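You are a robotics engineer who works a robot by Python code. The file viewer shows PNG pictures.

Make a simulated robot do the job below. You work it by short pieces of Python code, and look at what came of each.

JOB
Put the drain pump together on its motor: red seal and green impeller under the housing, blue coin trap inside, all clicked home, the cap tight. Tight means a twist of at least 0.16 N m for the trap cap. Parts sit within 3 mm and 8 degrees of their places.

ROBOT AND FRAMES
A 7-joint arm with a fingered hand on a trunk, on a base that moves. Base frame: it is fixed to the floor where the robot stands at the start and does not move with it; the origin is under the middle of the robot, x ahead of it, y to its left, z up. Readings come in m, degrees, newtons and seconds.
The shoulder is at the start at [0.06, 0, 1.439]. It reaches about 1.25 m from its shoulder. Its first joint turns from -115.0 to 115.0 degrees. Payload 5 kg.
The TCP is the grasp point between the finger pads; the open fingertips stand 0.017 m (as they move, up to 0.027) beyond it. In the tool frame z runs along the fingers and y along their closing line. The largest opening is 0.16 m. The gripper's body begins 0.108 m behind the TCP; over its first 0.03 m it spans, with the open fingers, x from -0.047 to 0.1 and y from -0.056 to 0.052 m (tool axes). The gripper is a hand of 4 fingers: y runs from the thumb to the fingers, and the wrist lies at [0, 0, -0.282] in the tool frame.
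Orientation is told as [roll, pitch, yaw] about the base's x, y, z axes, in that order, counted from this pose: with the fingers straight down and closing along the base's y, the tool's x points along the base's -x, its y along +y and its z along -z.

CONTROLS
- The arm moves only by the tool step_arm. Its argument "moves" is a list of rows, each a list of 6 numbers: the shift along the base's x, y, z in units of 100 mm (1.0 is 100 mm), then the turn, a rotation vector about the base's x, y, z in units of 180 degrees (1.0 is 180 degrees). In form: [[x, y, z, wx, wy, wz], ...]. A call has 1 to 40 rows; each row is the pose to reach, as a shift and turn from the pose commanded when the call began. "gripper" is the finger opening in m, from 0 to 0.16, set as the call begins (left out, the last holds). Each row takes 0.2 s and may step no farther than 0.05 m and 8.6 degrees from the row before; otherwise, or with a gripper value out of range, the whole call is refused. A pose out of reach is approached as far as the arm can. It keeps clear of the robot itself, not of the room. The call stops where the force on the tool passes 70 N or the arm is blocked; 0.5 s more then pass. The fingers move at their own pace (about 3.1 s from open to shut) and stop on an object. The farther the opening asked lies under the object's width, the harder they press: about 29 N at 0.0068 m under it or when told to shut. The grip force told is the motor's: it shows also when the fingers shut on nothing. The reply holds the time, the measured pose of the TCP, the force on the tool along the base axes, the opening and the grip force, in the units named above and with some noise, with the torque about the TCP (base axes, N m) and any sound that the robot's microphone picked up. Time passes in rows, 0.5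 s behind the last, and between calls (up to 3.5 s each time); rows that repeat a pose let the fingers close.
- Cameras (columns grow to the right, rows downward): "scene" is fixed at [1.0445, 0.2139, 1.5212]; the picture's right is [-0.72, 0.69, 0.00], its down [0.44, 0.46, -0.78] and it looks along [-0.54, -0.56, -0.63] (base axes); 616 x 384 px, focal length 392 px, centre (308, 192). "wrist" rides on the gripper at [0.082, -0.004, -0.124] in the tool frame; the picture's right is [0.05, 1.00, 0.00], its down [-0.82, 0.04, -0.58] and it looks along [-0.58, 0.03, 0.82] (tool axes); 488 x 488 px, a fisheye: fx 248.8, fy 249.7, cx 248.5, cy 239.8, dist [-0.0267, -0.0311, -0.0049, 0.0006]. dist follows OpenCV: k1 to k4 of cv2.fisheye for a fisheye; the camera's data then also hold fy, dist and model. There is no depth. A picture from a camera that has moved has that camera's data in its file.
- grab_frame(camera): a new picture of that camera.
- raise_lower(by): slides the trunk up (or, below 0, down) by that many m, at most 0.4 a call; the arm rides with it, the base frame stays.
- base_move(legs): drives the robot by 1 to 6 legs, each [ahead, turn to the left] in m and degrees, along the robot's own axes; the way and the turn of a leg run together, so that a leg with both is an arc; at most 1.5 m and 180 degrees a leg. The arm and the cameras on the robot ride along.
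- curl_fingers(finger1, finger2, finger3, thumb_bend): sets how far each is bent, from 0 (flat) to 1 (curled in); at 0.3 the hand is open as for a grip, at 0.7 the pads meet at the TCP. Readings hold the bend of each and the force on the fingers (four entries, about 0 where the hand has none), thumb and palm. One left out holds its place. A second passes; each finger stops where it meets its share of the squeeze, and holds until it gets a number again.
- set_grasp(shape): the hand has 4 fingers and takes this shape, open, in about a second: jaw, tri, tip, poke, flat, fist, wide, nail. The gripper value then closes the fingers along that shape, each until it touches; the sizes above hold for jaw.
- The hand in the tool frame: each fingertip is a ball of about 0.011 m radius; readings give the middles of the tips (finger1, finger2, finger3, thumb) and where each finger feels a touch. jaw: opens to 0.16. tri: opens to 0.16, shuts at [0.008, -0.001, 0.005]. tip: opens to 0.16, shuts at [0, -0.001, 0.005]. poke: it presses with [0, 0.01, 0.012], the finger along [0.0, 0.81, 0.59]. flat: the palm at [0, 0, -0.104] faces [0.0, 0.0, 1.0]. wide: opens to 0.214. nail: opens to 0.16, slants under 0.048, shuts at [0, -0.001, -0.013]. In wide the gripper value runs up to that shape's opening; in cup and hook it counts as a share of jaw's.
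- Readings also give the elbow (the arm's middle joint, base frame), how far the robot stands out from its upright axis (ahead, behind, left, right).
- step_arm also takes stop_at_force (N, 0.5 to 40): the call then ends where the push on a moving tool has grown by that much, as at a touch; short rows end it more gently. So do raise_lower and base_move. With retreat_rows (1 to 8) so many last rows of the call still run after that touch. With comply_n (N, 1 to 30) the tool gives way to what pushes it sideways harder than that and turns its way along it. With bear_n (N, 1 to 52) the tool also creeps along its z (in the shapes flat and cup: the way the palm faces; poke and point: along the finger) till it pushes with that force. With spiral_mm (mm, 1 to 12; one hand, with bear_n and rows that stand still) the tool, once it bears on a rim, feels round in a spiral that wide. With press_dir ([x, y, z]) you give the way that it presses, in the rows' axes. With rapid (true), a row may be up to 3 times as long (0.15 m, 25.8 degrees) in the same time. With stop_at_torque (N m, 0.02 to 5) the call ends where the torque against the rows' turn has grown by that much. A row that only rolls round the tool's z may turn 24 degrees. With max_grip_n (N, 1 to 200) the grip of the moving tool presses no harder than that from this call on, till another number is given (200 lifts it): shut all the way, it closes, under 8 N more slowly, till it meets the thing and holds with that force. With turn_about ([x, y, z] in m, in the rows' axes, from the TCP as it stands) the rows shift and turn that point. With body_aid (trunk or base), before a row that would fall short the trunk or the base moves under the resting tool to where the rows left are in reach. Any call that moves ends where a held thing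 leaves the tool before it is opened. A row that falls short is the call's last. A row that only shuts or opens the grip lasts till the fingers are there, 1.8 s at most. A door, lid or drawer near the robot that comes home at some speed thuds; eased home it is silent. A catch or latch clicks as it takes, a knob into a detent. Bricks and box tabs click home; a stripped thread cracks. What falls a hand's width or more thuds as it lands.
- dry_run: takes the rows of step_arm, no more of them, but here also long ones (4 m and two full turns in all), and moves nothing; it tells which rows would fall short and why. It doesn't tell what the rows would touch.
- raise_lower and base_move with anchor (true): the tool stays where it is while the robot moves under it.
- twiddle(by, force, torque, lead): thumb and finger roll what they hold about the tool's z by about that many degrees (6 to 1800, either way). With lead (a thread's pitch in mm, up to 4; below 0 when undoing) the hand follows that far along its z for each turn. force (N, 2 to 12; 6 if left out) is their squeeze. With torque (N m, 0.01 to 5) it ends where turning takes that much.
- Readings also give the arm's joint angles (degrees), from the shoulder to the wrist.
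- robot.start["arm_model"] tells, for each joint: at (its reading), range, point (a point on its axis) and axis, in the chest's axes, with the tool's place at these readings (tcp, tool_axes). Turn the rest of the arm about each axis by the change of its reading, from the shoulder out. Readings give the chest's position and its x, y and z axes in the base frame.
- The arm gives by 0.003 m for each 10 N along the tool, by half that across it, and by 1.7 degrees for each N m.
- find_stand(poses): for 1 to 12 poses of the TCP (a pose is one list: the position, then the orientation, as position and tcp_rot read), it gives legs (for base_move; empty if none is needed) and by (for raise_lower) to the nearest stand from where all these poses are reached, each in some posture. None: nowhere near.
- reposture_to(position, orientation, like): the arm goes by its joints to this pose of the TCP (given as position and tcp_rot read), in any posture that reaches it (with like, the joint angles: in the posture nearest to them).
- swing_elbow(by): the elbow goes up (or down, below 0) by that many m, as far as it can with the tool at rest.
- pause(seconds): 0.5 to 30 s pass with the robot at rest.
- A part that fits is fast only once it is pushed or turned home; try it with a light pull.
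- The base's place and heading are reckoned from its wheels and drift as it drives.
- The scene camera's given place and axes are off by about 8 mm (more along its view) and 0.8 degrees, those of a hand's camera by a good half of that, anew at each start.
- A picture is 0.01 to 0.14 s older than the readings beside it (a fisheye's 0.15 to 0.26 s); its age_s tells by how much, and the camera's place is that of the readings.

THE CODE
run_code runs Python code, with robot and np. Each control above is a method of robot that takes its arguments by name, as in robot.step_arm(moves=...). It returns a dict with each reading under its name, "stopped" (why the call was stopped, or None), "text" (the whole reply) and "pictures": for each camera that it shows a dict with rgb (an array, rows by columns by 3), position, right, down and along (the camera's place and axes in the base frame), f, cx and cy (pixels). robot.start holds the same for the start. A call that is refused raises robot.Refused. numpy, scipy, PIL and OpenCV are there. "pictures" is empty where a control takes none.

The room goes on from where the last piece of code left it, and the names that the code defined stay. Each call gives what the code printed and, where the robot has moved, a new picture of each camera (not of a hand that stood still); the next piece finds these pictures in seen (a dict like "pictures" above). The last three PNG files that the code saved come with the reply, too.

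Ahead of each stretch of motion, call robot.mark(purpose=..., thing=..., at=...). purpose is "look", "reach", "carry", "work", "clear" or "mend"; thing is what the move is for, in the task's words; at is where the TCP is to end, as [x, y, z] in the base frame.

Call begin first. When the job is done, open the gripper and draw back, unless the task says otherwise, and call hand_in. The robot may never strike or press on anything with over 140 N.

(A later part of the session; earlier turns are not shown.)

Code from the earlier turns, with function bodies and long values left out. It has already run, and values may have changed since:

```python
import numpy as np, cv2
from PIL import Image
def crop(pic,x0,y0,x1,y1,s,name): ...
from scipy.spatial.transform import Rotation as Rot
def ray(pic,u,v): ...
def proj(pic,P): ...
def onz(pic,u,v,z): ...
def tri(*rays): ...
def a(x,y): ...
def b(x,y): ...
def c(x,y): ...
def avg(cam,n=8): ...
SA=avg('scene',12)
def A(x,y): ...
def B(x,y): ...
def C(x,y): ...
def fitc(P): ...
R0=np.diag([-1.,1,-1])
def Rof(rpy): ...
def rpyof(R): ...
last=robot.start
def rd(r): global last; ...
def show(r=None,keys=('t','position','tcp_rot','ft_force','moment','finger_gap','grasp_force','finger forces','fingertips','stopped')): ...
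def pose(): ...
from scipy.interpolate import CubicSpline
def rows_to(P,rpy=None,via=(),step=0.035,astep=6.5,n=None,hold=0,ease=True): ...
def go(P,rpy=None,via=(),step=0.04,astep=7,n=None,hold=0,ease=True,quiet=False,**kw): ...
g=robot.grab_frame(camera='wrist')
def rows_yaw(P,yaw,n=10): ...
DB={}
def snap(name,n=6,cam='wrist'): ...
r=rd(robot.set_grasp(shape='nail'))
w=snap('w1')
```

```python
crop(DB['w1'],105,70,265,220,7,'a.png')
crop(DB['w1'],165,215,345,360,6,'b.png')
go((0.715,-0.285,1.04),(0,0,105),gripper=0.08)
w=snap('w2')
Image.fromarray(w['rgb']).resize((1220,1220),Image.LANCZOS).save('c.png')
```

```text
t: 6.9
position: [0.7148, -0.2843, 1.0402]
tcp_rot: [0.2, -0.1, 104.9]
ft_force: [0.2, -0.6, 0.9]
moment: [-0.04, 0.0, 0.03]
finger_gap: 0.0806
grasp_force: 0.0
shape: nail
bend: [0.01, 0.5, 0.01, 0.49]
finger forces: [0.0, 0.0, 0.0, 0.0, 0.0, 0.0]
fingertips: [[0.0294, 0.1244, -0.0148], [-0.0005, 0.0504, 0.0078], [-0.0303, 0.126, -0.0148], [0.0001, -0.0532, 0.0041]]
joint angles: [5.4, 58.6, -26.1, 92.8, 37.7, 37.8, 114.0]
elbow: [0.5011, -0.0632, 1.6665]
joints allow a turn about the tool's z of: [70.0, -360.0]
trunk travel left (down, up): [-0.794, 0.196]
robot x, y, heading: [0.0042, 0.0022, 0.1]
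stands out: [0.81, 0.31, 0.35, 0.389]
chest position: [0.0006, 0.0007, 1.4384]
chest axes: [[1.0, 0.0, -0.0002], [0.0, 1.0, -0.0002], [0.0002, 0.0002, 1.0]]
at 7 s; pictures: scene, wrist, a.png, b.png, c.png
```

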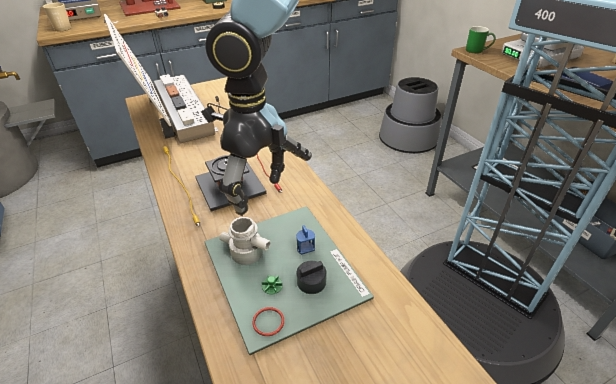

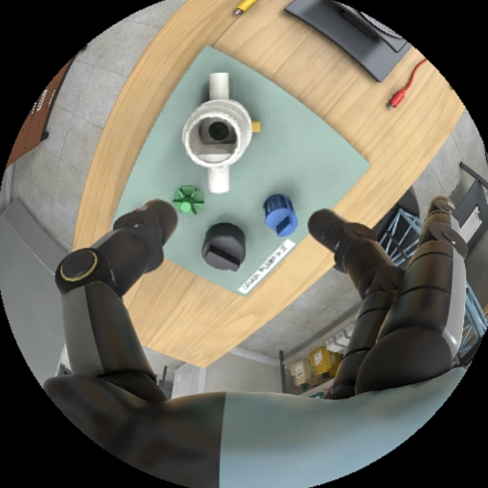

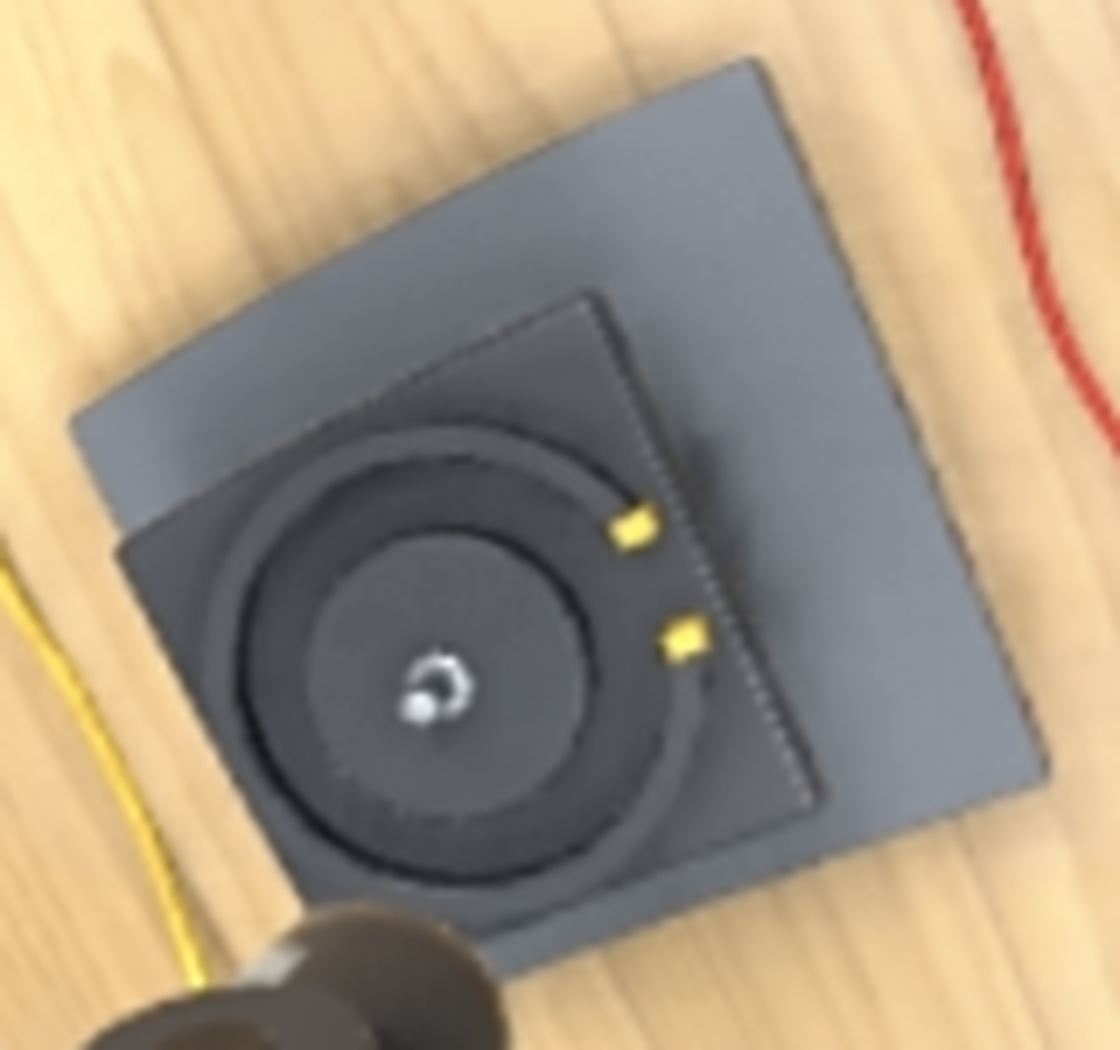

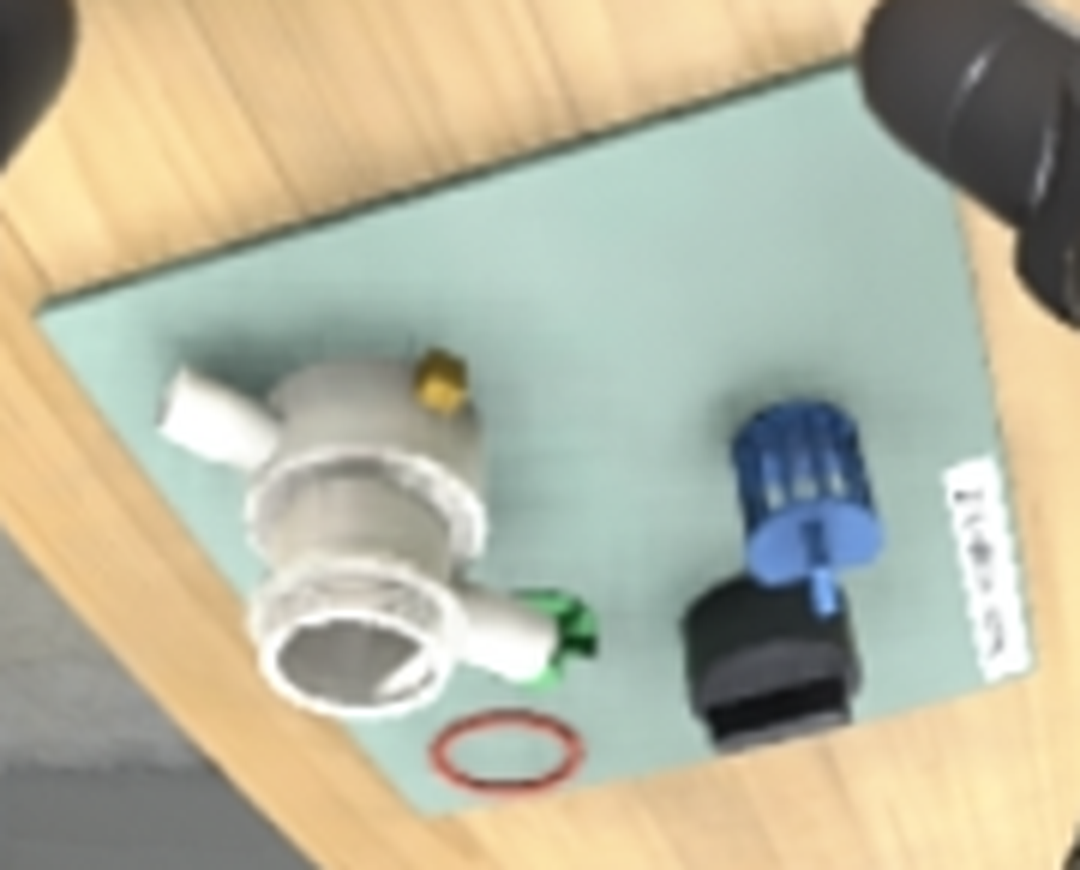

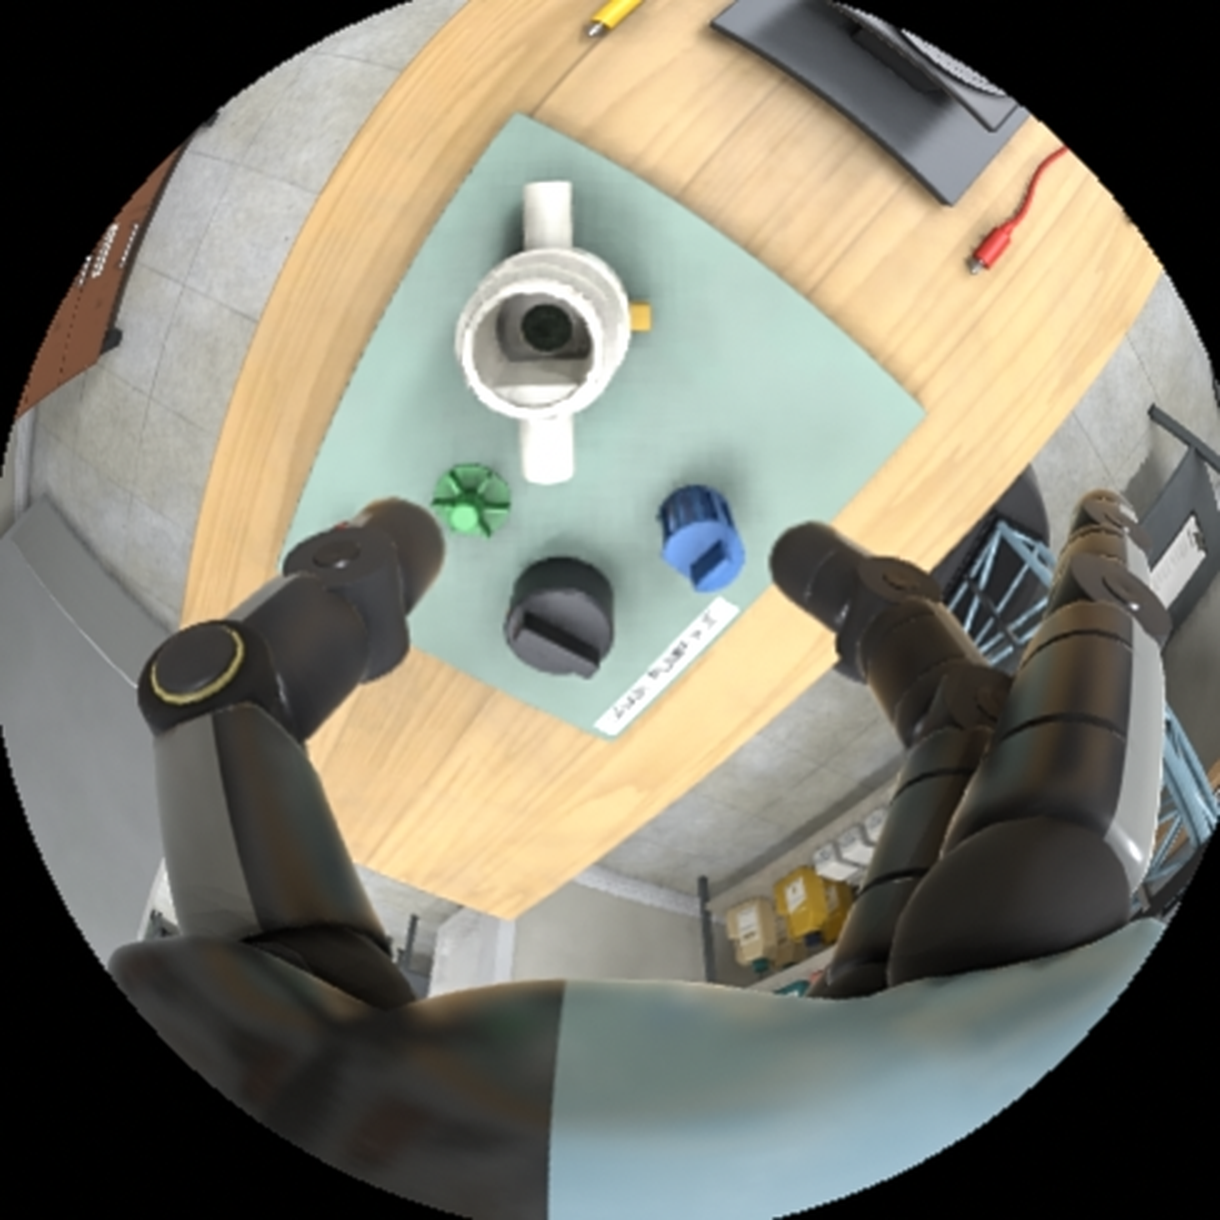

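```python
crop(DB['w2'],160,60,320,280,5,'a.png')
go((0.808,-0.143,0.96),(0,0,195),via=[(0.785,-0.185,1.012)],gripper=0.08)
w=snap('w3')
Image.fromarray(w['rgb']).resize((1220,1220),Image.LANCZOS).save('c.png')
s=snap('s3',cam='scene')
crop(s,200,220,350,360,7,'b.png')
```

```text
t: 11.0
position: [0.8093, -0.1436, 0.9593]
tcp_rot: [-0.5, -0.2, -164.9]
ft_force: [0.2, -0.5, -0.2]
moment: [-0.01, -0.02, 0.03]
finger_gap: 0.0806
grasp_force: 0.0
shape: nail
bend: [0.01, 0.5, 0.01, 0.49]
finger forces: [0.0, 0.0, 0.0, 0.0, 0.0, 0.0]
fingertips: [[0.0294, 0.1244, -0.0148], [-0.0005, 0.0504, 0.0078], [-0.0303, 0.126, -0.0148], [0.0001, -0.0532, 0.0041]]
joint angles: [6.5, 66.3, -7.1, 80.5, 12.3, 34.2, 55.3]
elbow: [0.5301, -0.0575, 1.601]
joints allow a turn about the tool's z of: [150.0, -280.0]
trunk travel left (down, up): [-0.794, 0.196]
robot x, y, heading: [0.0042, 0.0022, 0.1]
stands out: [0.914, 0.31, 0.35, 0.35]
chest position: [0.0006, 0.0007, 1.4384]
chest axes: [[1.0, 0.0, -0.0002], [0.0, 1.0, -0.0002], [0.0002, 0.0002, 1.0]]
at 11 s; pictures: scene, wrist, a.png, c.png, b.png
```

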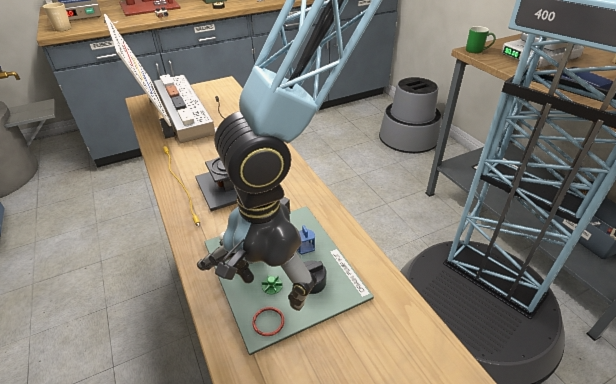

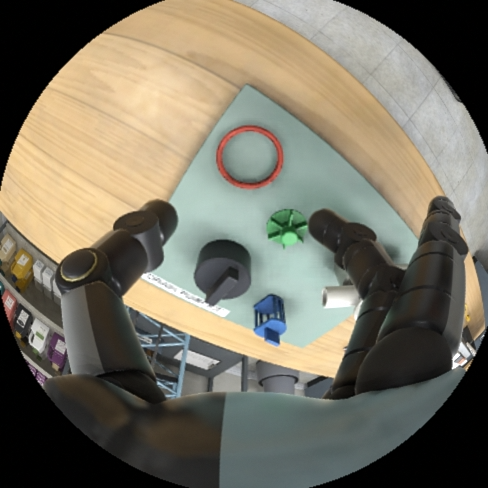

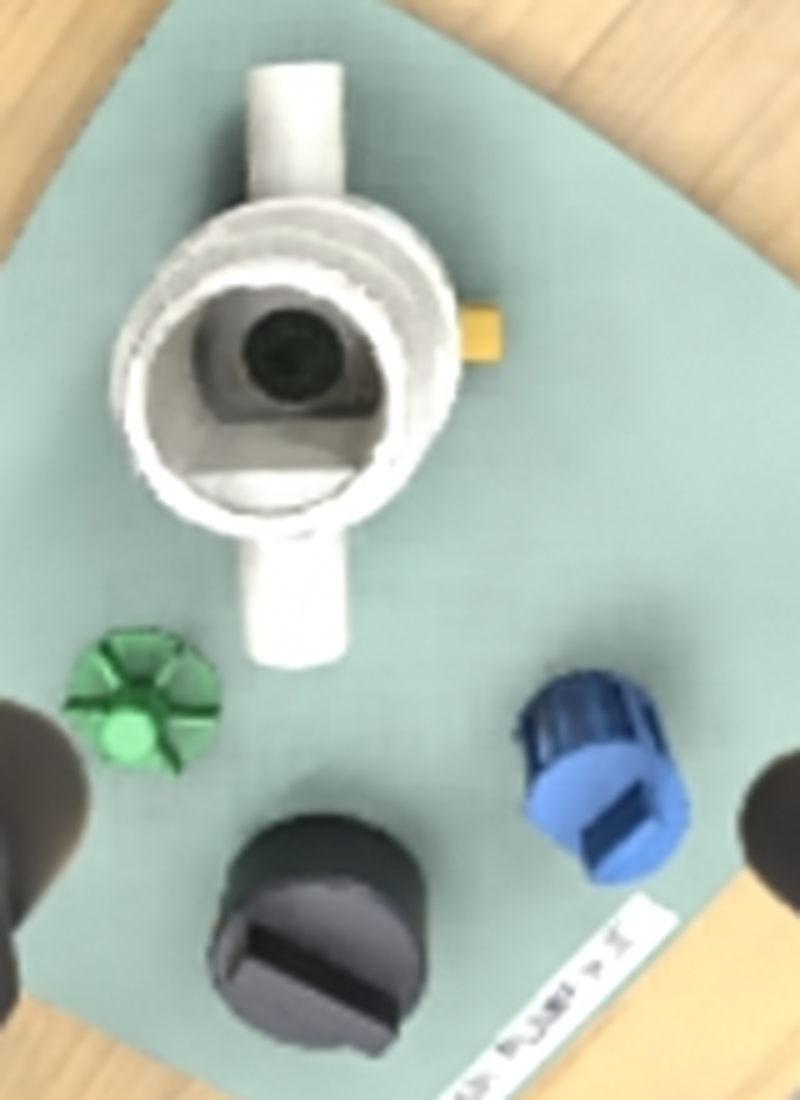

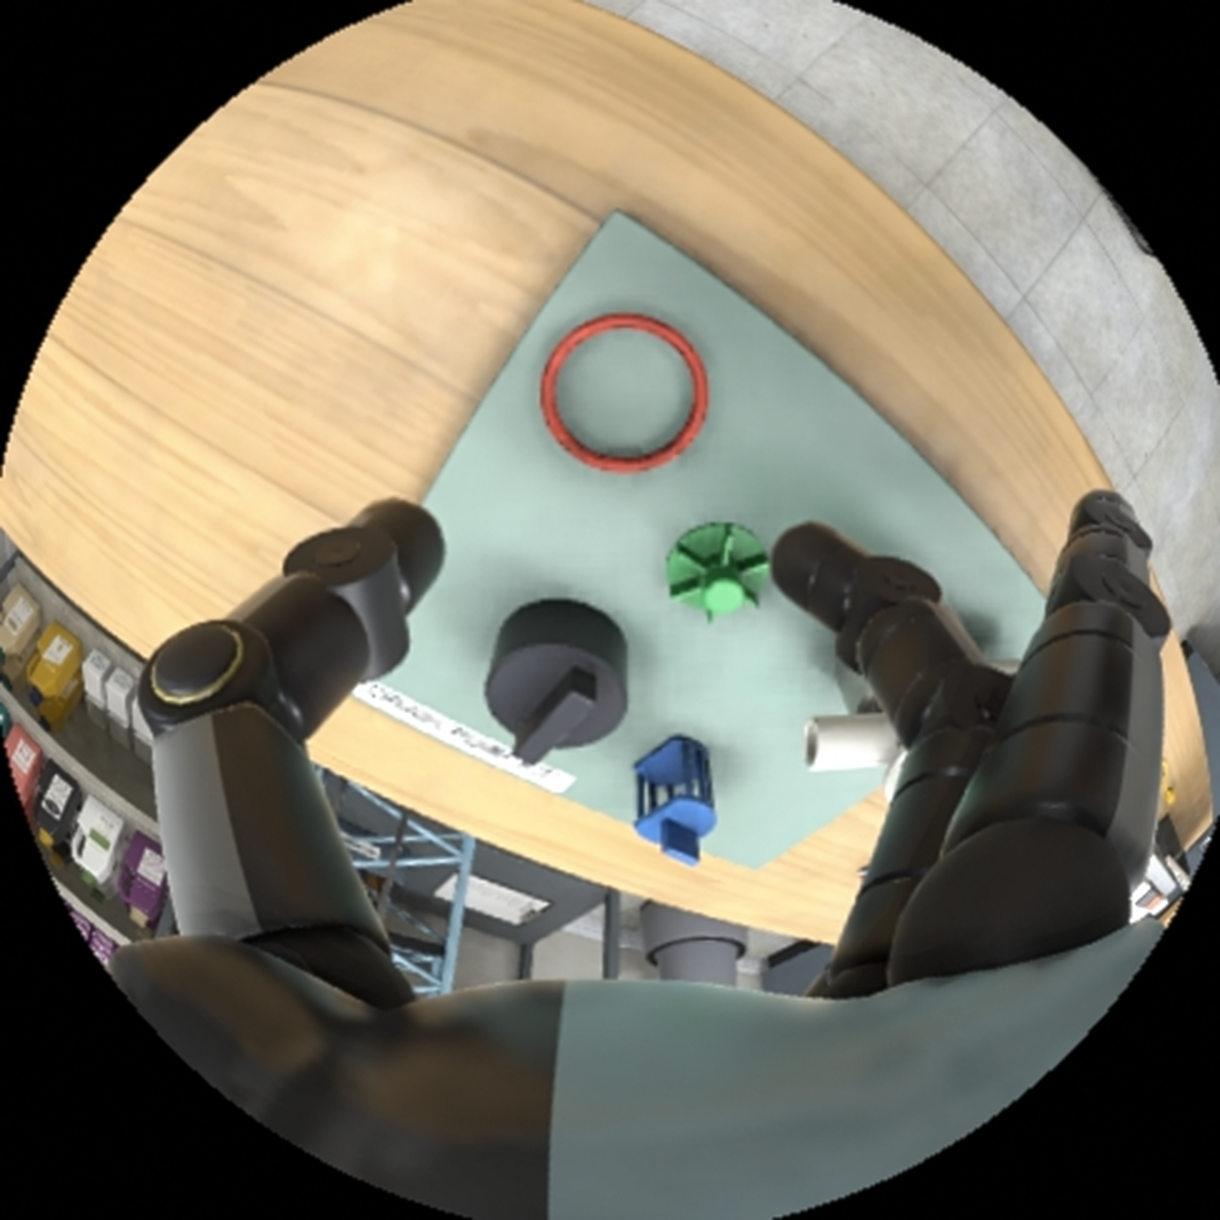

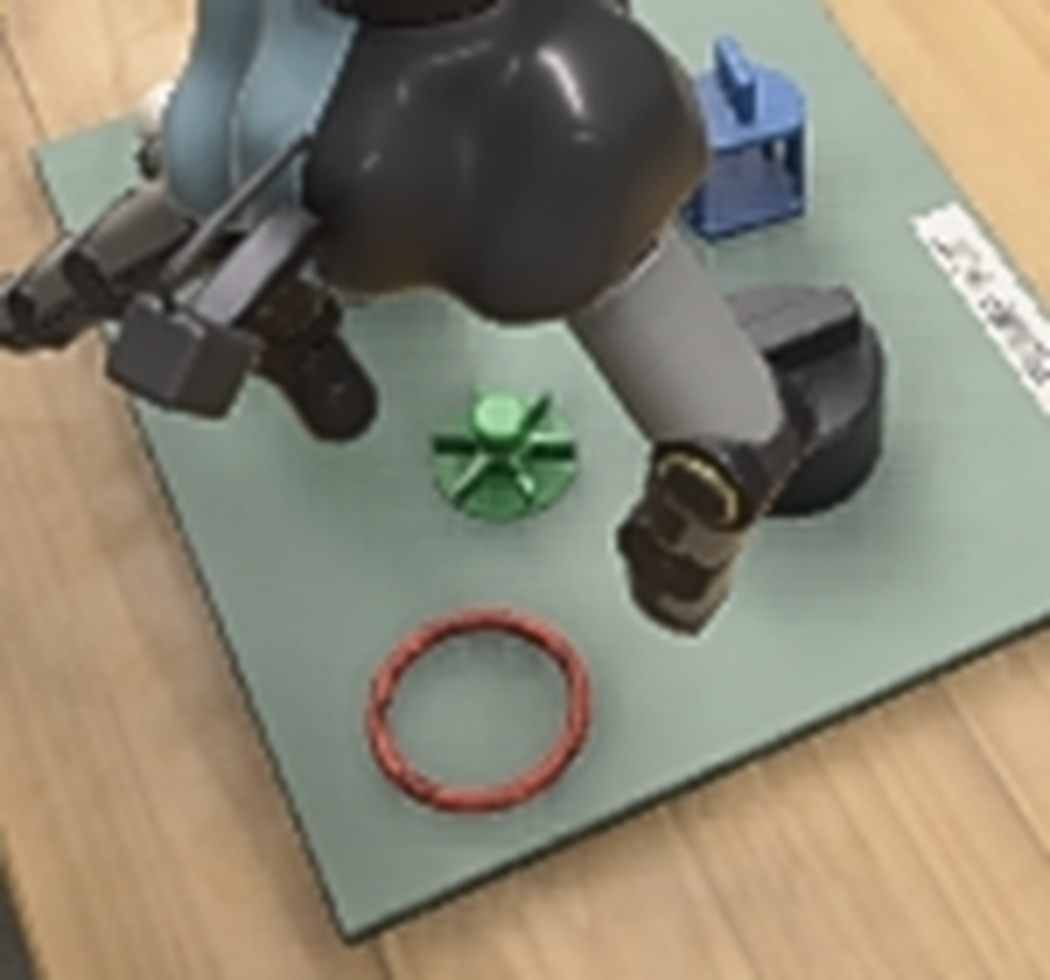

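```python
from scipy.optimize import least_squares
DB['s0']=SA
def h(x,y):return (x/2.5-.5,y/2.5-.5)
def cr(x0,y0,s): return lambda x,y:(x0+x/s-.5,y0+y/s-.5)
m1=cr(105,70,7);m1b=cr(165,215,6);m2=cr(160,60,5)
OBS={
'matA':{'s0':a(92,277),'w0':c(535,459),'w1':m1b(36,317),'w2':h(520,114)},
'matB':{'s0':a(698,68),'w0':c(797,153),'w2':h(925,410),'w3':h(760,867)},
'matC':{'s0':a(1102,610),'w1':m1b(1040,672),'w2':h(612,742)},
'matD':{'s0':a(358,950),'w1':m1b(428,818),'w3':h(616,212)},
'pl_n+':{'s0':b(772,488),'w0':c(518,222),'w1':m1(1043,772),'w2':h(951,199)},
'pl_n-':{'w0':c(178,140),'w1':m1(752,60)},
'pl_f-':{'s0':b(203,370),'w0':c(97,335),'w1':m1(70,424)},
'pl_f+':{'s0':b(325,630),'w2':h(713,22)},
'shaft':{'s0':C(408,238),'w0':c(290,432),'w1':m1(419,706)},
'post1':{'s0':C(630,212),'w0':c(299,357),'w1':m1(632,528)},
'post2':{'s0':C(668,266),'w0':c(344,366),'w1':m1(684,641)},
'hub':{'s0':B(264,292),'w2':m2(130,738),'w3':h(726,597)},
'fl_f-':{'s0':C(85,270),'w0':c(165,418),'w1':m1(116,550)},
'fl_n+':{'s0':C(783,405),'w1':m1(815,803),'w2':h(997,128)},
'fl_n-':{'s0':C(600,130),'w1':m1(588,295)},
}
CAL={'w':np.zeros(6),'s':np.zeros(6)}
def corr(pic,cal=None):
    cal=cal or CAL
    x=cal['w'] if pic.get('model')=='fisheye' else cal['s']
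    M=np.stack([pic['right'],pic['down'],pic['along']],1)
    U,_,Vt=np.linalg.svd(M);M=U@Vt
    M2=M@Rot.from_rotvec(x[3:]).as_matrix()
    o={k:v for k,v in pic.items()}
    o['position']=np.array(pic['position'])+M@x[:3];o['right'],o['down'],o['along']=M2.T
    return o
names=list(OBS)
X0=np.array([tri(*[ray(DB[v],*uv) for v,uv in OBS[n].items()])[0] for n in names])
def res(x):
    cal={'w':x[:6],'s':x[6:12]};X=x[12:].reshape(-1,3)
    cams={v:corr(DB[v],cal) for v in('s0','w0','w1','w2','w3')}
    r=[]
    for n,P in zip(names,X):
        for v,uv in OBS[n].items(): r+=list((proj(cams[v],P)[0]-uv)/0.5)
    r+=list(x[:3]/0.004)+list(x[3:6]/0.008)+list(x[6:9]/0.008)+list(x[9:12]/0.014)
    return np.array(r)
sol=least_squares(res,np.r_[np.zeros(12),X0.ravel()],x_scale=0.01)
print('rms',np.sqrt(np.mean(sol.fun[:-12]**2))*.5,'before',np.sqrt(np.mean(res(np.r_[np.zeros(12),X0.ravel()])[:-12]**2))*.5)
cov=np.linalg.inv(sol.jac.T@sol.jac);sd=np.sqrt(np.diag(cov))
print(sol.x[:12],sd[:12])
CAL={'w':sol.x[:6],'s':sol.x[6:12]}
for n,P,s_ in zip(names,sol.x[12:].reshape(-1,3),sd[12:].reshape(-1,3)):
    print(n,P,s_,{v:np.round(proj(corr(DB[v]),P)[0]-uv,1).tolist() for v,uv in OBS[n].items()})
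for k in('w0','w1','w2','w3'):
    d=DB[k];print(k,d['R'].T@(d['position']-d['tcp']),d['R'].T@d['along'],d['R'].T@d['right'])
```

```text
rms 0.31333611872022193 before 3.5335271662560475
[ 0.0021  0.0014  0.0005 -0.003   0.003   0.0023 -0.0021 -0.0014  0.0039
 -0.0122 -0.0133  0.0077] [0.0011 0.0023 0.0031 0.0016 0.0033 0.0029 0.0043 0.0049 0.0036 0.0051
 0.0046 0.0046]
matA [ 0.7994 -0.4042  0.8696] [0.0009 0.0012 0.0039] {'s0': [-0.1, -0.6], 'w0': [0.4, 0.2], 'w1': [1.2, -0.6], 'w2': [-0.7, -0.6]}
matB [ 0.5545 -0.3297  0.8676] [0.0009 0.0007 0.004 ] {'s0': [0.2, 0.4], 'w0': [-0.5, 0.3], 'w2': [0.3, 0.4], 'w3': [0.2, -0.3]}
matC [ 0.6421 -0.0435  0.8703] [0.0008 0.0012 0.0041] {'s0': [0.1, -0.1], 'w1': [-0.4, -0.4], 'w2': [-0.0, 0.3]}
matD [ 0.8883 -0.1174  0.8725] [0.0011 0.0007 0.0041] {'s0': [-0.2, -0.3], 'w1': [0.1, -0.3], 'w3': [-0.1, -0.1]}
pl_n+ [ 0.5924 -0.4444  0.8725] [0.0008 0.0008 0.0039] {'s0': [-0.8, -0.1], 'w0': [-0.4, 0.2], 'w1': [0.0, -0.2], 'w2': [-0.1, 0.7]}
pl_n- [ 0.5496 -0.5847  0.8702] [0.0012 0.001  0.0042] {'w0': [0.1, -0.0], 'w1': [-0.0, -0.0]}
pl_f- [ 0.6913 -0.6274  0.8722] [0.0015 0.0014 0.0041] {'s0': [0.0, 0.3], 'w0': [0.1, 0.6], 'w1': [0.1, -0.3]}
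pl_f+ [ 0.7328 -0.4847  0.8727] [0.001  0.0021 0.0049] {'s0': [0.2, 0.0], 'w2': [-0.0, -0.1]}
shaft [ 0.6407 -0.5359  0.9487] [0.0012 0.0009 0.004 ] {'s0': [0.2, -0.0], 'w0': [0.2, -0.1], 'w1': [-0.2, 0.0]}
post1 [ 0.6021 -0.5338  0.9363] [0.0011 0.0009 0.004 ] {'s0': [-0.1, -0.1], 'w0': [0.0, -0.2], 'w1': [-0.0, 0.1]}
post2 [ 0.6075 -0.5156  0.937 ] [0.0011 0.0008 0.004 ] {'s0': [-0.1, 0.0], 'w0': [0.1, 0.0], 'w1': [0.0, -0.0]}
hub [ 0.769  -0.2007  0.8901] [0.0006 0.0006 0.0039] {'s0': [0.4, 0.6], 'w2': [-0.1, -0.0], 'w3': [0.2, 0.3]}
fl_f- [ 0.6707 -0.5911  0.9286] [0.0013 0.0011 0.004 ] {'s0': [-0.0, 0.3], 'w0': [-0.3, 0.5], 'w1': [0.2, -0.1]}
fl_n+ [ 0.6112 -0.4813  0.9305] [0.0008 0.0008 0.0039] {'s0': [-0.1, -0.4], 'w1': [0.1, -0.1], 'w2': [-0.2, 0.1]}
fl_n- [ 0.5857 -0.5655  0.9287] [0.0011 0.001  0.0042] {'s0': [0.2, 0.0], 'w1': [-0.1, 0.0]}
w0 [ 0.0818 -0.0043 -0.1233] [-0.5783  0.0295  0.8154] [0.0518 0.9987 0.0006]
w1 [ 0.081  -0.0051 -0.1225] [-0.5776  0.0315  0.8158] [ 0.0516  0.9986 -0.002 ]
w2 [ 0.0823 -0.0047 -0.1235] [-0.5762  0.029   0.8167] [0.0511 0.9986 0.0007]
w3 [ 0.0813 -0.0048 -0.1238] [-0.5752  0.0311  0.8175] [ 0.0514  0.9987 -0.0017]
at 11 s; pictures: none, as the robot has not moved
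```

```python
for i in range(3):
    g=robot.grab_frame(camera='wrist')['pictures']['wrist'];print(g['position'],g['along'],g['right'],g['age_s'])
from scipy.ndimage import map_coordinates, gaussian_filter
from PIL import ImageDraw
def circ(c,r,n=90,a0=0,a1=360,R=None):
    t=np.radians(np.linspace(a0,a1,n));L=np.stack([r*np.cos(t),r*np.sin(t),0*t],1)
    return np.array(c)+(L if R is None else L@R.T)
def sphere_outline(cam,c,r):
    d=np.array(c)-cam['position'];D=np.linalg.norm(d);d/=D
    e1=np.cross(d,[0.3,0.5,0.1]);e1/=np.linalg.norm(e1);e2=np.cross(d,e1)
    t=np.linspace(0,2*np.pi,60)[:,None];rr=r*np.sqrt(1-(r/D)**2)
    return c-d*r*r/D+rr*(np.cos(t)*e1+np.sin(t)*e2)
def overlay(pic,curves,box,s,name,gamma=1.,dots=True):
    cam=corr(pic);x0,y0,x1,y1=box
    rgb=(255*(pic['rgb']/255.)**gamma).astype(np.uint8)
    im=Image.fromarray(rgb).crop(box).resize(((x1-x0)*s,(y1-y0)*s),Image.BICUBIC);d=ImageDraw.Draw(im)
    cols=['cyan','yellow','magenta','lime','orange','red','white']
    for i,cu in enumerate(curves):
        uv=(proj(cam,cu)+.5-[x0,y0])*s
        for u,v in uv: d.ellipse([u-1,v-1,u+1,v+1],fill=cols[i%7])
    im.save(name)
def ringpts(pic,c,r,z,half=5,n=72):
    cam=corr(pic);im=pic['rgb'].astype(float);red=im[...,0]-0.5*(im[...,1]+im[...,2])
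    out=[];cu=proj(cam,np.r_[c,z])[0]
    for P in circ(np.r_[c,z],r,n,0,360-360/n):
        uv=proj(cam,P)[0];nn=uv-cu;nn/=np.linalg.norm(nn);t=np.linspace(-half,half,61)
        g=map_coordinates(red,[uv[1]+t*nn[1],uv[0]+t*nn[0]],order=1)
        if g.max()<40: continue
        base=min(g[0],g[-1]);m=g>(g.max()+base)/2
        if m[0] or m[-1]: continue
        out.append((uv+nn*t[m].mean(),uv+nn*t[m].min(),uv+nn*t[m].max()))
    return np.array(out)
for k in('w3','s0','w1'):
    cam=corr(DB[k]);q=ringpts(DB[k],(0.826,-0.141),0.0273,0.874,half=6 if k=='w3' else 4)
    for z in(0.872,0.875):
        print(k,len(q),z,[fitc([onz(cam,*uv,z) for uv in q[:,j]]) for j in range(3)])
d=DB['w3'];cam=corr(d)
tips=d['tcp']+d['tips']@d['R'].T
overlay(d,[sphere_outline(cam,t,0.011) for t in tips]+[circ((0.826,-0.141,0.874),0.0273)],(110,100,390,280),5,'a.png',0.6)
```

```text
[ 0.8872 -0.1187  1.0829] [-0.5519 -0.1737 -0.8157] [ 0.3098 -0.9508 -0.0072] 0.21
[ 0.8872 -0.1187  1.0829] [-0.5519 -0.1737 -0.8157] [ 0.3098 -0.9508 -0.0072] 0.21
[ 0.8872 -0.1187  1.0829] [-0.5519 -0.1737 -0.8157] [ 0.3098 -0.9508 -0.0072] 0.21
w3 72 0.872 [(array([ 0.8264, -0.1408]), np.float64(0.027045486167597096), np.float64(0.00014292118791672177)), (array([ 0.8266, -0.1408]), np.float64(0.024538217177082672), np.float64(0.0001890252250715641)), (array([ 0.8263, -0.1408]), np.float64(0.029562199492257454), np.float64(0.00015260158095072875))]
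w3 72 0.875 [(array([ 0.8273, -0.1405]), np.float64(0.02666146675826677), np.float64(0.0001408918470566175)), (array([ 0.8274, -0.1405]), np.float64(0.024189798531284272), np.float64(0.00018634125204825916)), (array([ 0.8271, -0.1405]), np.float64(0.029142445219165706), np.float64(0.00015043478799263852))]
s0 72 0.872 [(array([ 0.8253, -0.1435]), np.float64(0.026870604787889215), np.float64(0.00011415642991933701)), (array([ 0.8254, -0.1435]), np.float64(0.023678889721973198), np.float64(0.0002168585894463696)), (array([ 0.8252, -0.1436]), np.float64(0.03006508529050071), np.float64(0.00024338802156920794))]
s0 72 0.875 [(array([ 0.8263, -0.1419]), np.float64(0.026746177265708992), np.float64(0.0001136278150322937)), (array([ 0.8264, -0.1418]), np.float64(0.02356924181494766), np.float64(0.00021585440002974644)), (array([ 0.8262, -0.142 ]), np.float64(0.029925865347517188), np.float64(0.0002422609844709091))]
w1 59 0.872 [(array([ 0.8322, -0.1372]), np.float64(0.026988414154208402), np.float64(0.000488510990153504)), (array([ 0.8324, -0.1365]), np.float64(0.021514544446516834), np.float64(0.0007979425910493944)), (array([ 0.8321, -0.1378]), np.float64(0.03253546696899699), np.float64(0.0016416264521978724))]
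w1 59 0.875 [(array([ 0.8292, -0.1411]), np.float64(0.0267282470658084), np.float64(0.0004838017663647989)), (array([ 0.8294, -0.1405]), np.float64(0.021307145213816082), np.float64(0.0007902504606623188)), (array([ 0.8291, -0.1418]), np.float64(0.03222182654305884), np.float64(0.0016258012476546362))]
at 11 s; pictures: a.png
```

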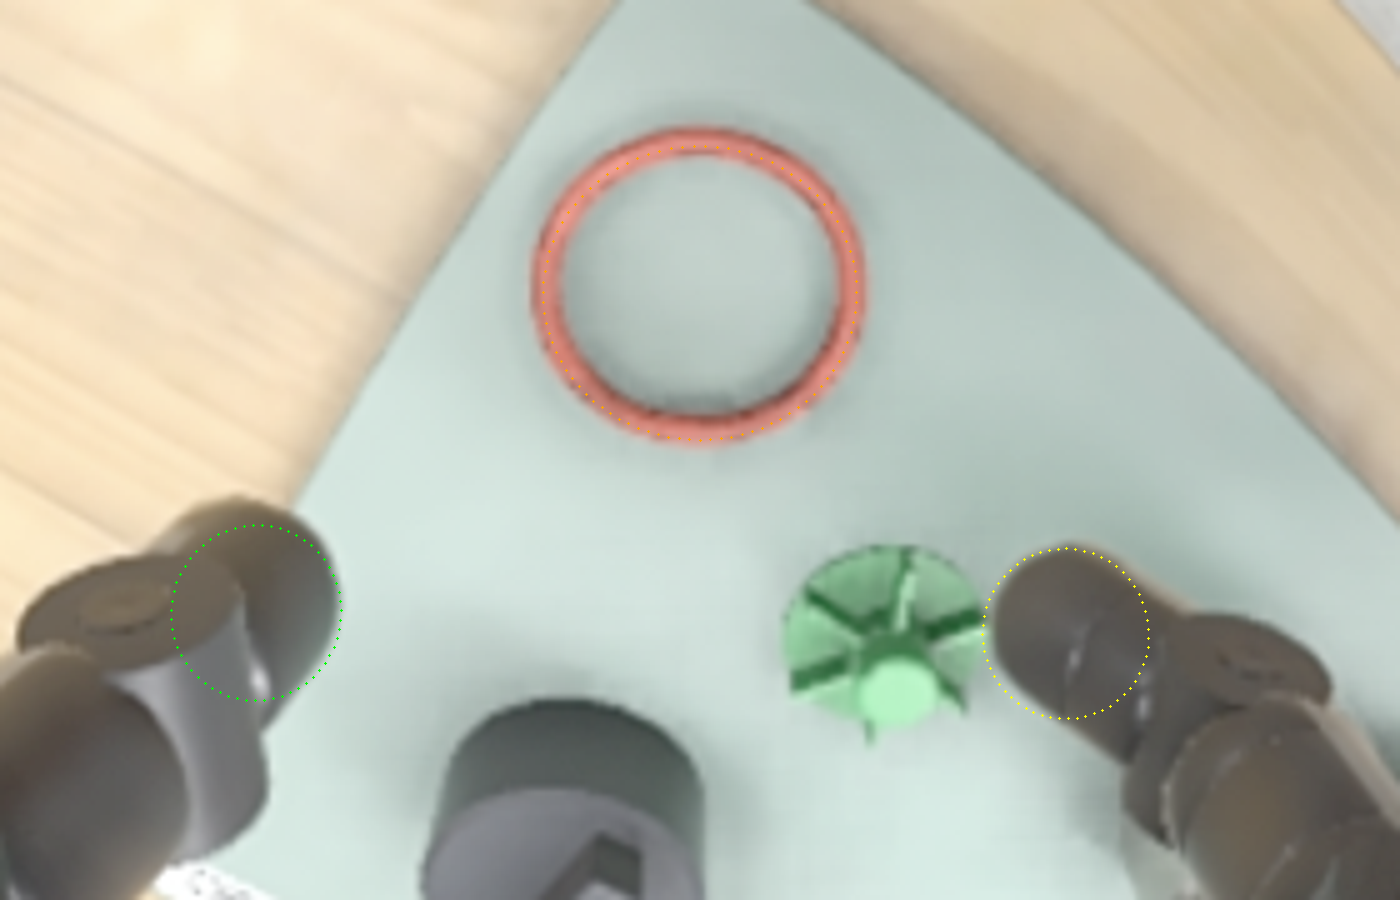

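```python
def ori(yaw,ax=0.,ay=0.):
    return rpyof(Rof((0,0,yaw))@Rot.from_euler('xy',[ax,ay],degrees=True).as_matrix())
# settled tool pose from the camera's given pose
d=DB['w0'];M=np.stack([d['right'],d['down'],d['along']],1)
Rn=np.array(robot.start['arm_model']['tool_axes']).T
CAM_R=Rof(robot.start['tcp_rot']).T@M; CAM_P=Rof(robot.start['tcp_rot']).T@(d['position']-np.array(robot.start['position']))
def toolpose(pic):
    M=np.stack([pic['right'],pic['down'],pic['along']],1);R=M@CAM_R.T
    U,_,Vt=np.linalg.svd(R);R=U@Vt
    return pic['position']-R@CAM_P,R
for k in('w1','w2','w3'):
    P,R=toolpose(DB[k]);print(k,P,rpyof(R),DB[k]['tcp'],rpyof(DB[k]['R']))
seal=np.array([0.8268,-0.1407,0.8725])
o=ori(195,-1.5);R=Rof(o)
tgt=np.array([seal[0],seal[1],0.905]);tgt[:2]-=(R@np.array([0,-0.0012,0.015]))[:2]
robot.mark(purpose='reach',thing='red seal',at=[float(tgt[0]),float(tgt[1]),0.889])
go(tgt,o,step=0.02,hold=1,gripper=0.063)
w=snap('w4');cam=corr(w);P,R=toolpose(w);print(P,rpyof(R))
q=ringpts(w,seal[:2],0.027,0.8725,half=9)
for z in(0.870,0.8725,0.875):print(len(q),z,[fitc([onz(cam,*uv,z) for uv in q[:,j]]) for j in range(3)])
tips=P+w['tips']@R.T;print(tips)
overlay(w,[sphere_outline(cam,t,0.011) for t in tips]+[circ(seal,0.027)],(110,120,390,300),5,'a.png',0.6)
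s=snap('s4',cam='scene');crop(s,220,260,330,360,9,'b.png')
```

```text
w1 [ 0.5748 -0.4851  1.0595] [ 0.2416  0.0452 49.8939] [ 0.5739 -0.4853  1.0603] [ 0.1  0.  49.9]
w2 [ 0.7155 -0.2849  1.0402] [  0.1864   0.042  104.8682] [ 0.7148 -0.2843  1.0402] [  0.2  -0.1 104.9]
w3 [ 0.8091 -0.1433  0.9596] [  -0.3789    0.0141 -164.919 ] [ 0.8093 -0.1436  0.9593] [  -0.5   -0.2 -164.9]
t: 12.5
position: [0.8257, -0.1417, 0.9068]
tcp_rot: [1.8, 0.1, -165.1]
ft_force: [0.3, 0.1, -0.3]
moment: [0.02, -0.02, -0.03]
finger_gap: 0.0626
grasp_force: 0.0
shape: nail
bend: [0.02, 0.57, 0.02, 0.47]
finger forces: [0.0, 0.0, 0.1, 0.0, 0.0, 0.0]
fingertips: [[0.03, 0.1243, -0.0145], [-0.0003, 0.0385, 0.0], [-0.0299, 0.124, -0.014], [-0.0001, -0.0422, -0.0021]]
joint angles: [4.5, 72.5, -8.7, 74.9, 12.2, 32.8, 57.6]
elbow: [0.5437, -0.0413, 1.548]
joints allow a turn about the tool's z of: [140.0, -270.0]
trunk travel left (down, up): [-0.794, 0.196]
robot x, y, heading: [0.0042, 0.0022, 0.1]
stands out: [0.93, 0.31, 0.35, 0.35]
chest position: [0.0005, 0.0002, 1.4384]
chest axes: [[1.0, 0.0, -0.0001], [0.0, 1.0, 0.0002], [0.0001, -0.0002, 1.0]]
[ 0.8278 -0.1422  0.9058] [   1.8868    0.156  -164.915 ]
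72 0.87 [(array([ 0.8263, -0.1435]), np.float64(0.02751979022093917), np.float64(0.00013206655190242667)), (array([ 0.8264, -0.1434]), np.float64(0.024966991274437904), np.float64(0.00013951926478645646)), (array([ 0.8262, -0.1436]), np.float64(0.03008486309093888), np.float64(0.00019727919564989623))]
72 0.8725 [(array([ 0.8275, -0.1431]), np.float64(0.02708861812609206), np.float64(0.00012999737145498813)), (array([ 0.8276, -0.143 ]), np.float64(0.02457581569339737), np.float64(0.000137333317394194)), (array([ 0.8274, -0.1432]), np.float64(0.0296135021780192), np.float64(0.0001941882824061948))]
72 0.875 [(array([ 0.8287, -0.1426]), np.float64(0.026657446031246194), np.float64(0.0001279281910075546)), (array([ 0.8288, -0.1425]), np.float64(0.02418464011236989), np.float64(0.00013514737000192484)), (array([ 0.8286, -0.1428]), np.float64(0.02914214126508851), np.float64(0.00019109736916250419))]
[[ 0.8889 -0.2539  0.9245]
 [ 0.8375 -0.1795  0.9071]
 [ 0.831  -0.2692  0.9238]
 [ 0.8167 -0.1015  0.9065]]
at 12 s; pictures: scene, wrist, a.png, b.png
```

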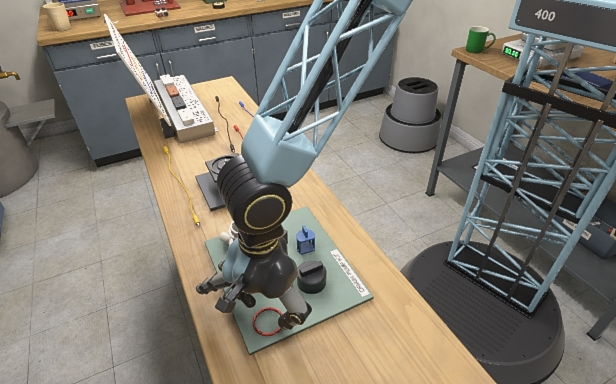

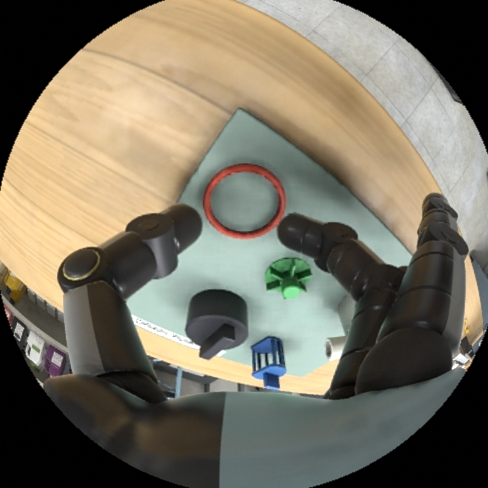

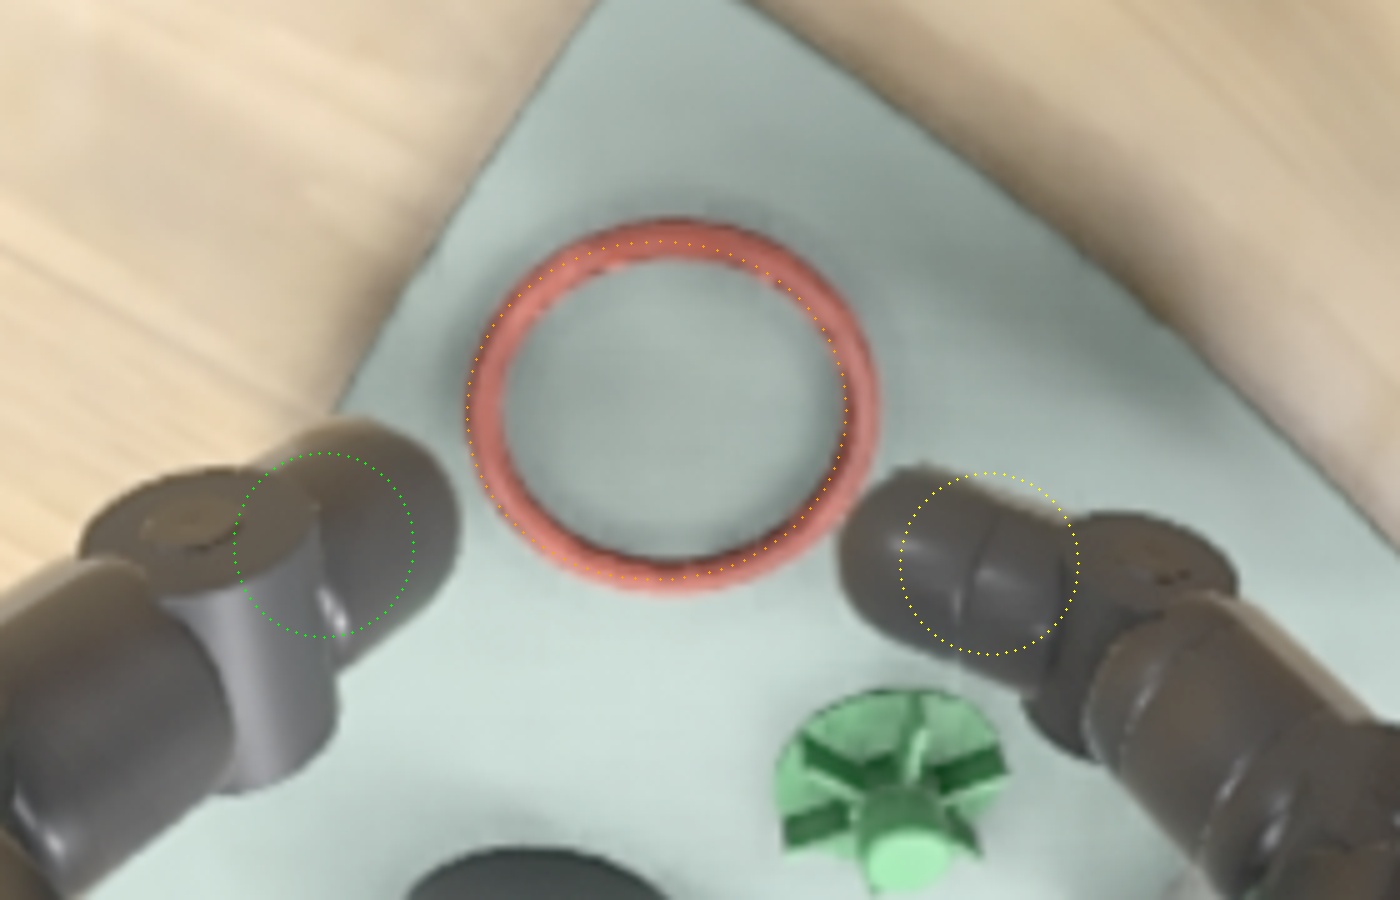

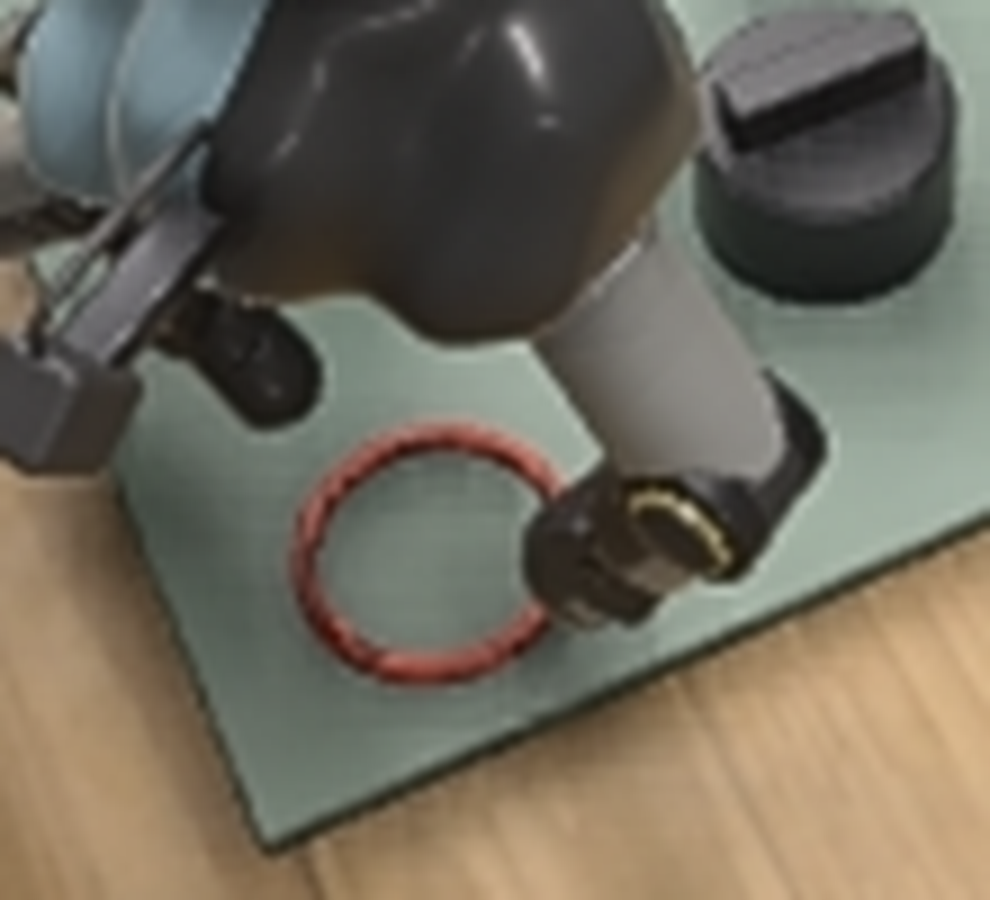

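```python
for i in range(2):
    r=rd(robot.pause(seconds=0.5));print(r['text'])
    g=robot.grab_frame(camera='wrist')['pictures']['wrist'];P,R=toolpose(g);print('cam->',P,rpyof(R))
w=snap('w4b');cam=corr(w);P,R=toolpose(w)
q=ringpts(w,seal[:2],0.027,0.8725,half=9)
print([fitc([onz(cam,*uv,0.8725) for uv in q[:,j]]) for j in range(3)])
tips=P+w['tips']@R.T;print(tips)
overlay(w,[sphere_outline(cam,t,0.011) for t in tips]+[circ(seal,0.027)],(140,150,350,270),7,'a.png',0.6)
```

```text
t: 13.0
position: [0.8257, -0.1415, 0.9069]
tcp_rot: [1.8, 0.1, -165.1]
ft_force: [0.3, -0.4, -0.4]
mean force: [0.19, -0.04, 0.31]
moment: [0.01, -0.03, -0.04]
finger_gap: 0.062
grasp_force: 0.0
shape: nail
bend: [0.02, 0.56, 0.02, 0.44]
finger forces: [0.0, 0.0, 0.0, 0.0, 0.1, 0.1]
fingertips: [[0.0295, 0.1246, -0.0149], [0.0004, 0.043, -0.0002], [-0.0297, 0.1251, -0.0144], [-0.0001, -0.0437, -0.003]]
joint angles: [4.5, 72.5, -8.7, 74.9, 12.2, 32.7, 57.6]
elbow: [0.5437, -0.0413, 1.548]
trunk travel left (down, up): [-0.794, 0.196]
robot x, y, heading: [0.0042, 0.0022, 0.1]
stands out: [0.93, 0.31, 0.35, 0.35]
chest position: [0.0005, 0.0004, 1.4384]
chest axes: [[1.0, 0.0, -0.0002], [0.0, 1.0, 0.0], [0.0002, 0.0, 1.0]]
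cam-> [ 0.8278 -0.142   0.9059] [   1.9092    0.1686 -164.9013]
t: 13.5
position: [0.8257, -0.1415, 0.9069]
tcp_rot: [1.8, 0.1, -165.1]
ft_force: [0.1, 0.7, 0.2]
mean force: [0.26, -0.04, 0.3]
moment: [0.01, -0.01, -0.03]
finger_gap: 0.062
grasp_force: 0.0
shape: nail
bend: [0.02, 0.56, 0.02, 0.44]
finger forces: [0.1, 0.0, 0.0, 0.0, 0.0, 0.0]
fingertips: [[0.0295, 0.1246, -0.0149], [0.0004, 0.043, -0.0002], [-0.0297, 0.1251, -0.0144], [-0.0001, -0.0437, -0.003]]
joint angles: [4.5, 72.5, -8.7, 74.9, 12.2, 32.7, 57.6]
elbow: [0.5437, -0.0413, 1.548]
trunk travel left (down, up): [-0.794, 0.196]
robot x, y, heading: [0.0042, 0.0022, 0.1]
stands out: [0.93, 0.31, 0.35, 0.35]
chest position: [0.0005, 0.0004, 1.4384]
chest axes: [[1.0, 0.0, -0.0001], [0.0, 1.0, 0.0], [0.0001, 0.0, 1.0]]
cam-> [ 0.8278 -0.142   0.906 ] [   1.9047    0.1688 -164.8963]
[(array([ 0.8276, -0.1425]), np.float64(0.027065573814376125), np.float64(0.00011709479242227176)), (array([ 0.8277, -0.1424]), np.float64(0.024554915176646857), np.float64(0.00016128068773443646)), (array([ 0.8275, -0.1426]), np.float64(0.02958870449937778), np.float64(0.00017716381807244503))]
[[ 0.8886 -0.2541  0.9251]
 [ 0.8394 -0.1834  0.9076]
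 [ 0.8316 -0.27    0.9245]
 [ 0.8163 -0.0998  0.9076]]
at 13 s; pictures: scene, wrist, a.png
```

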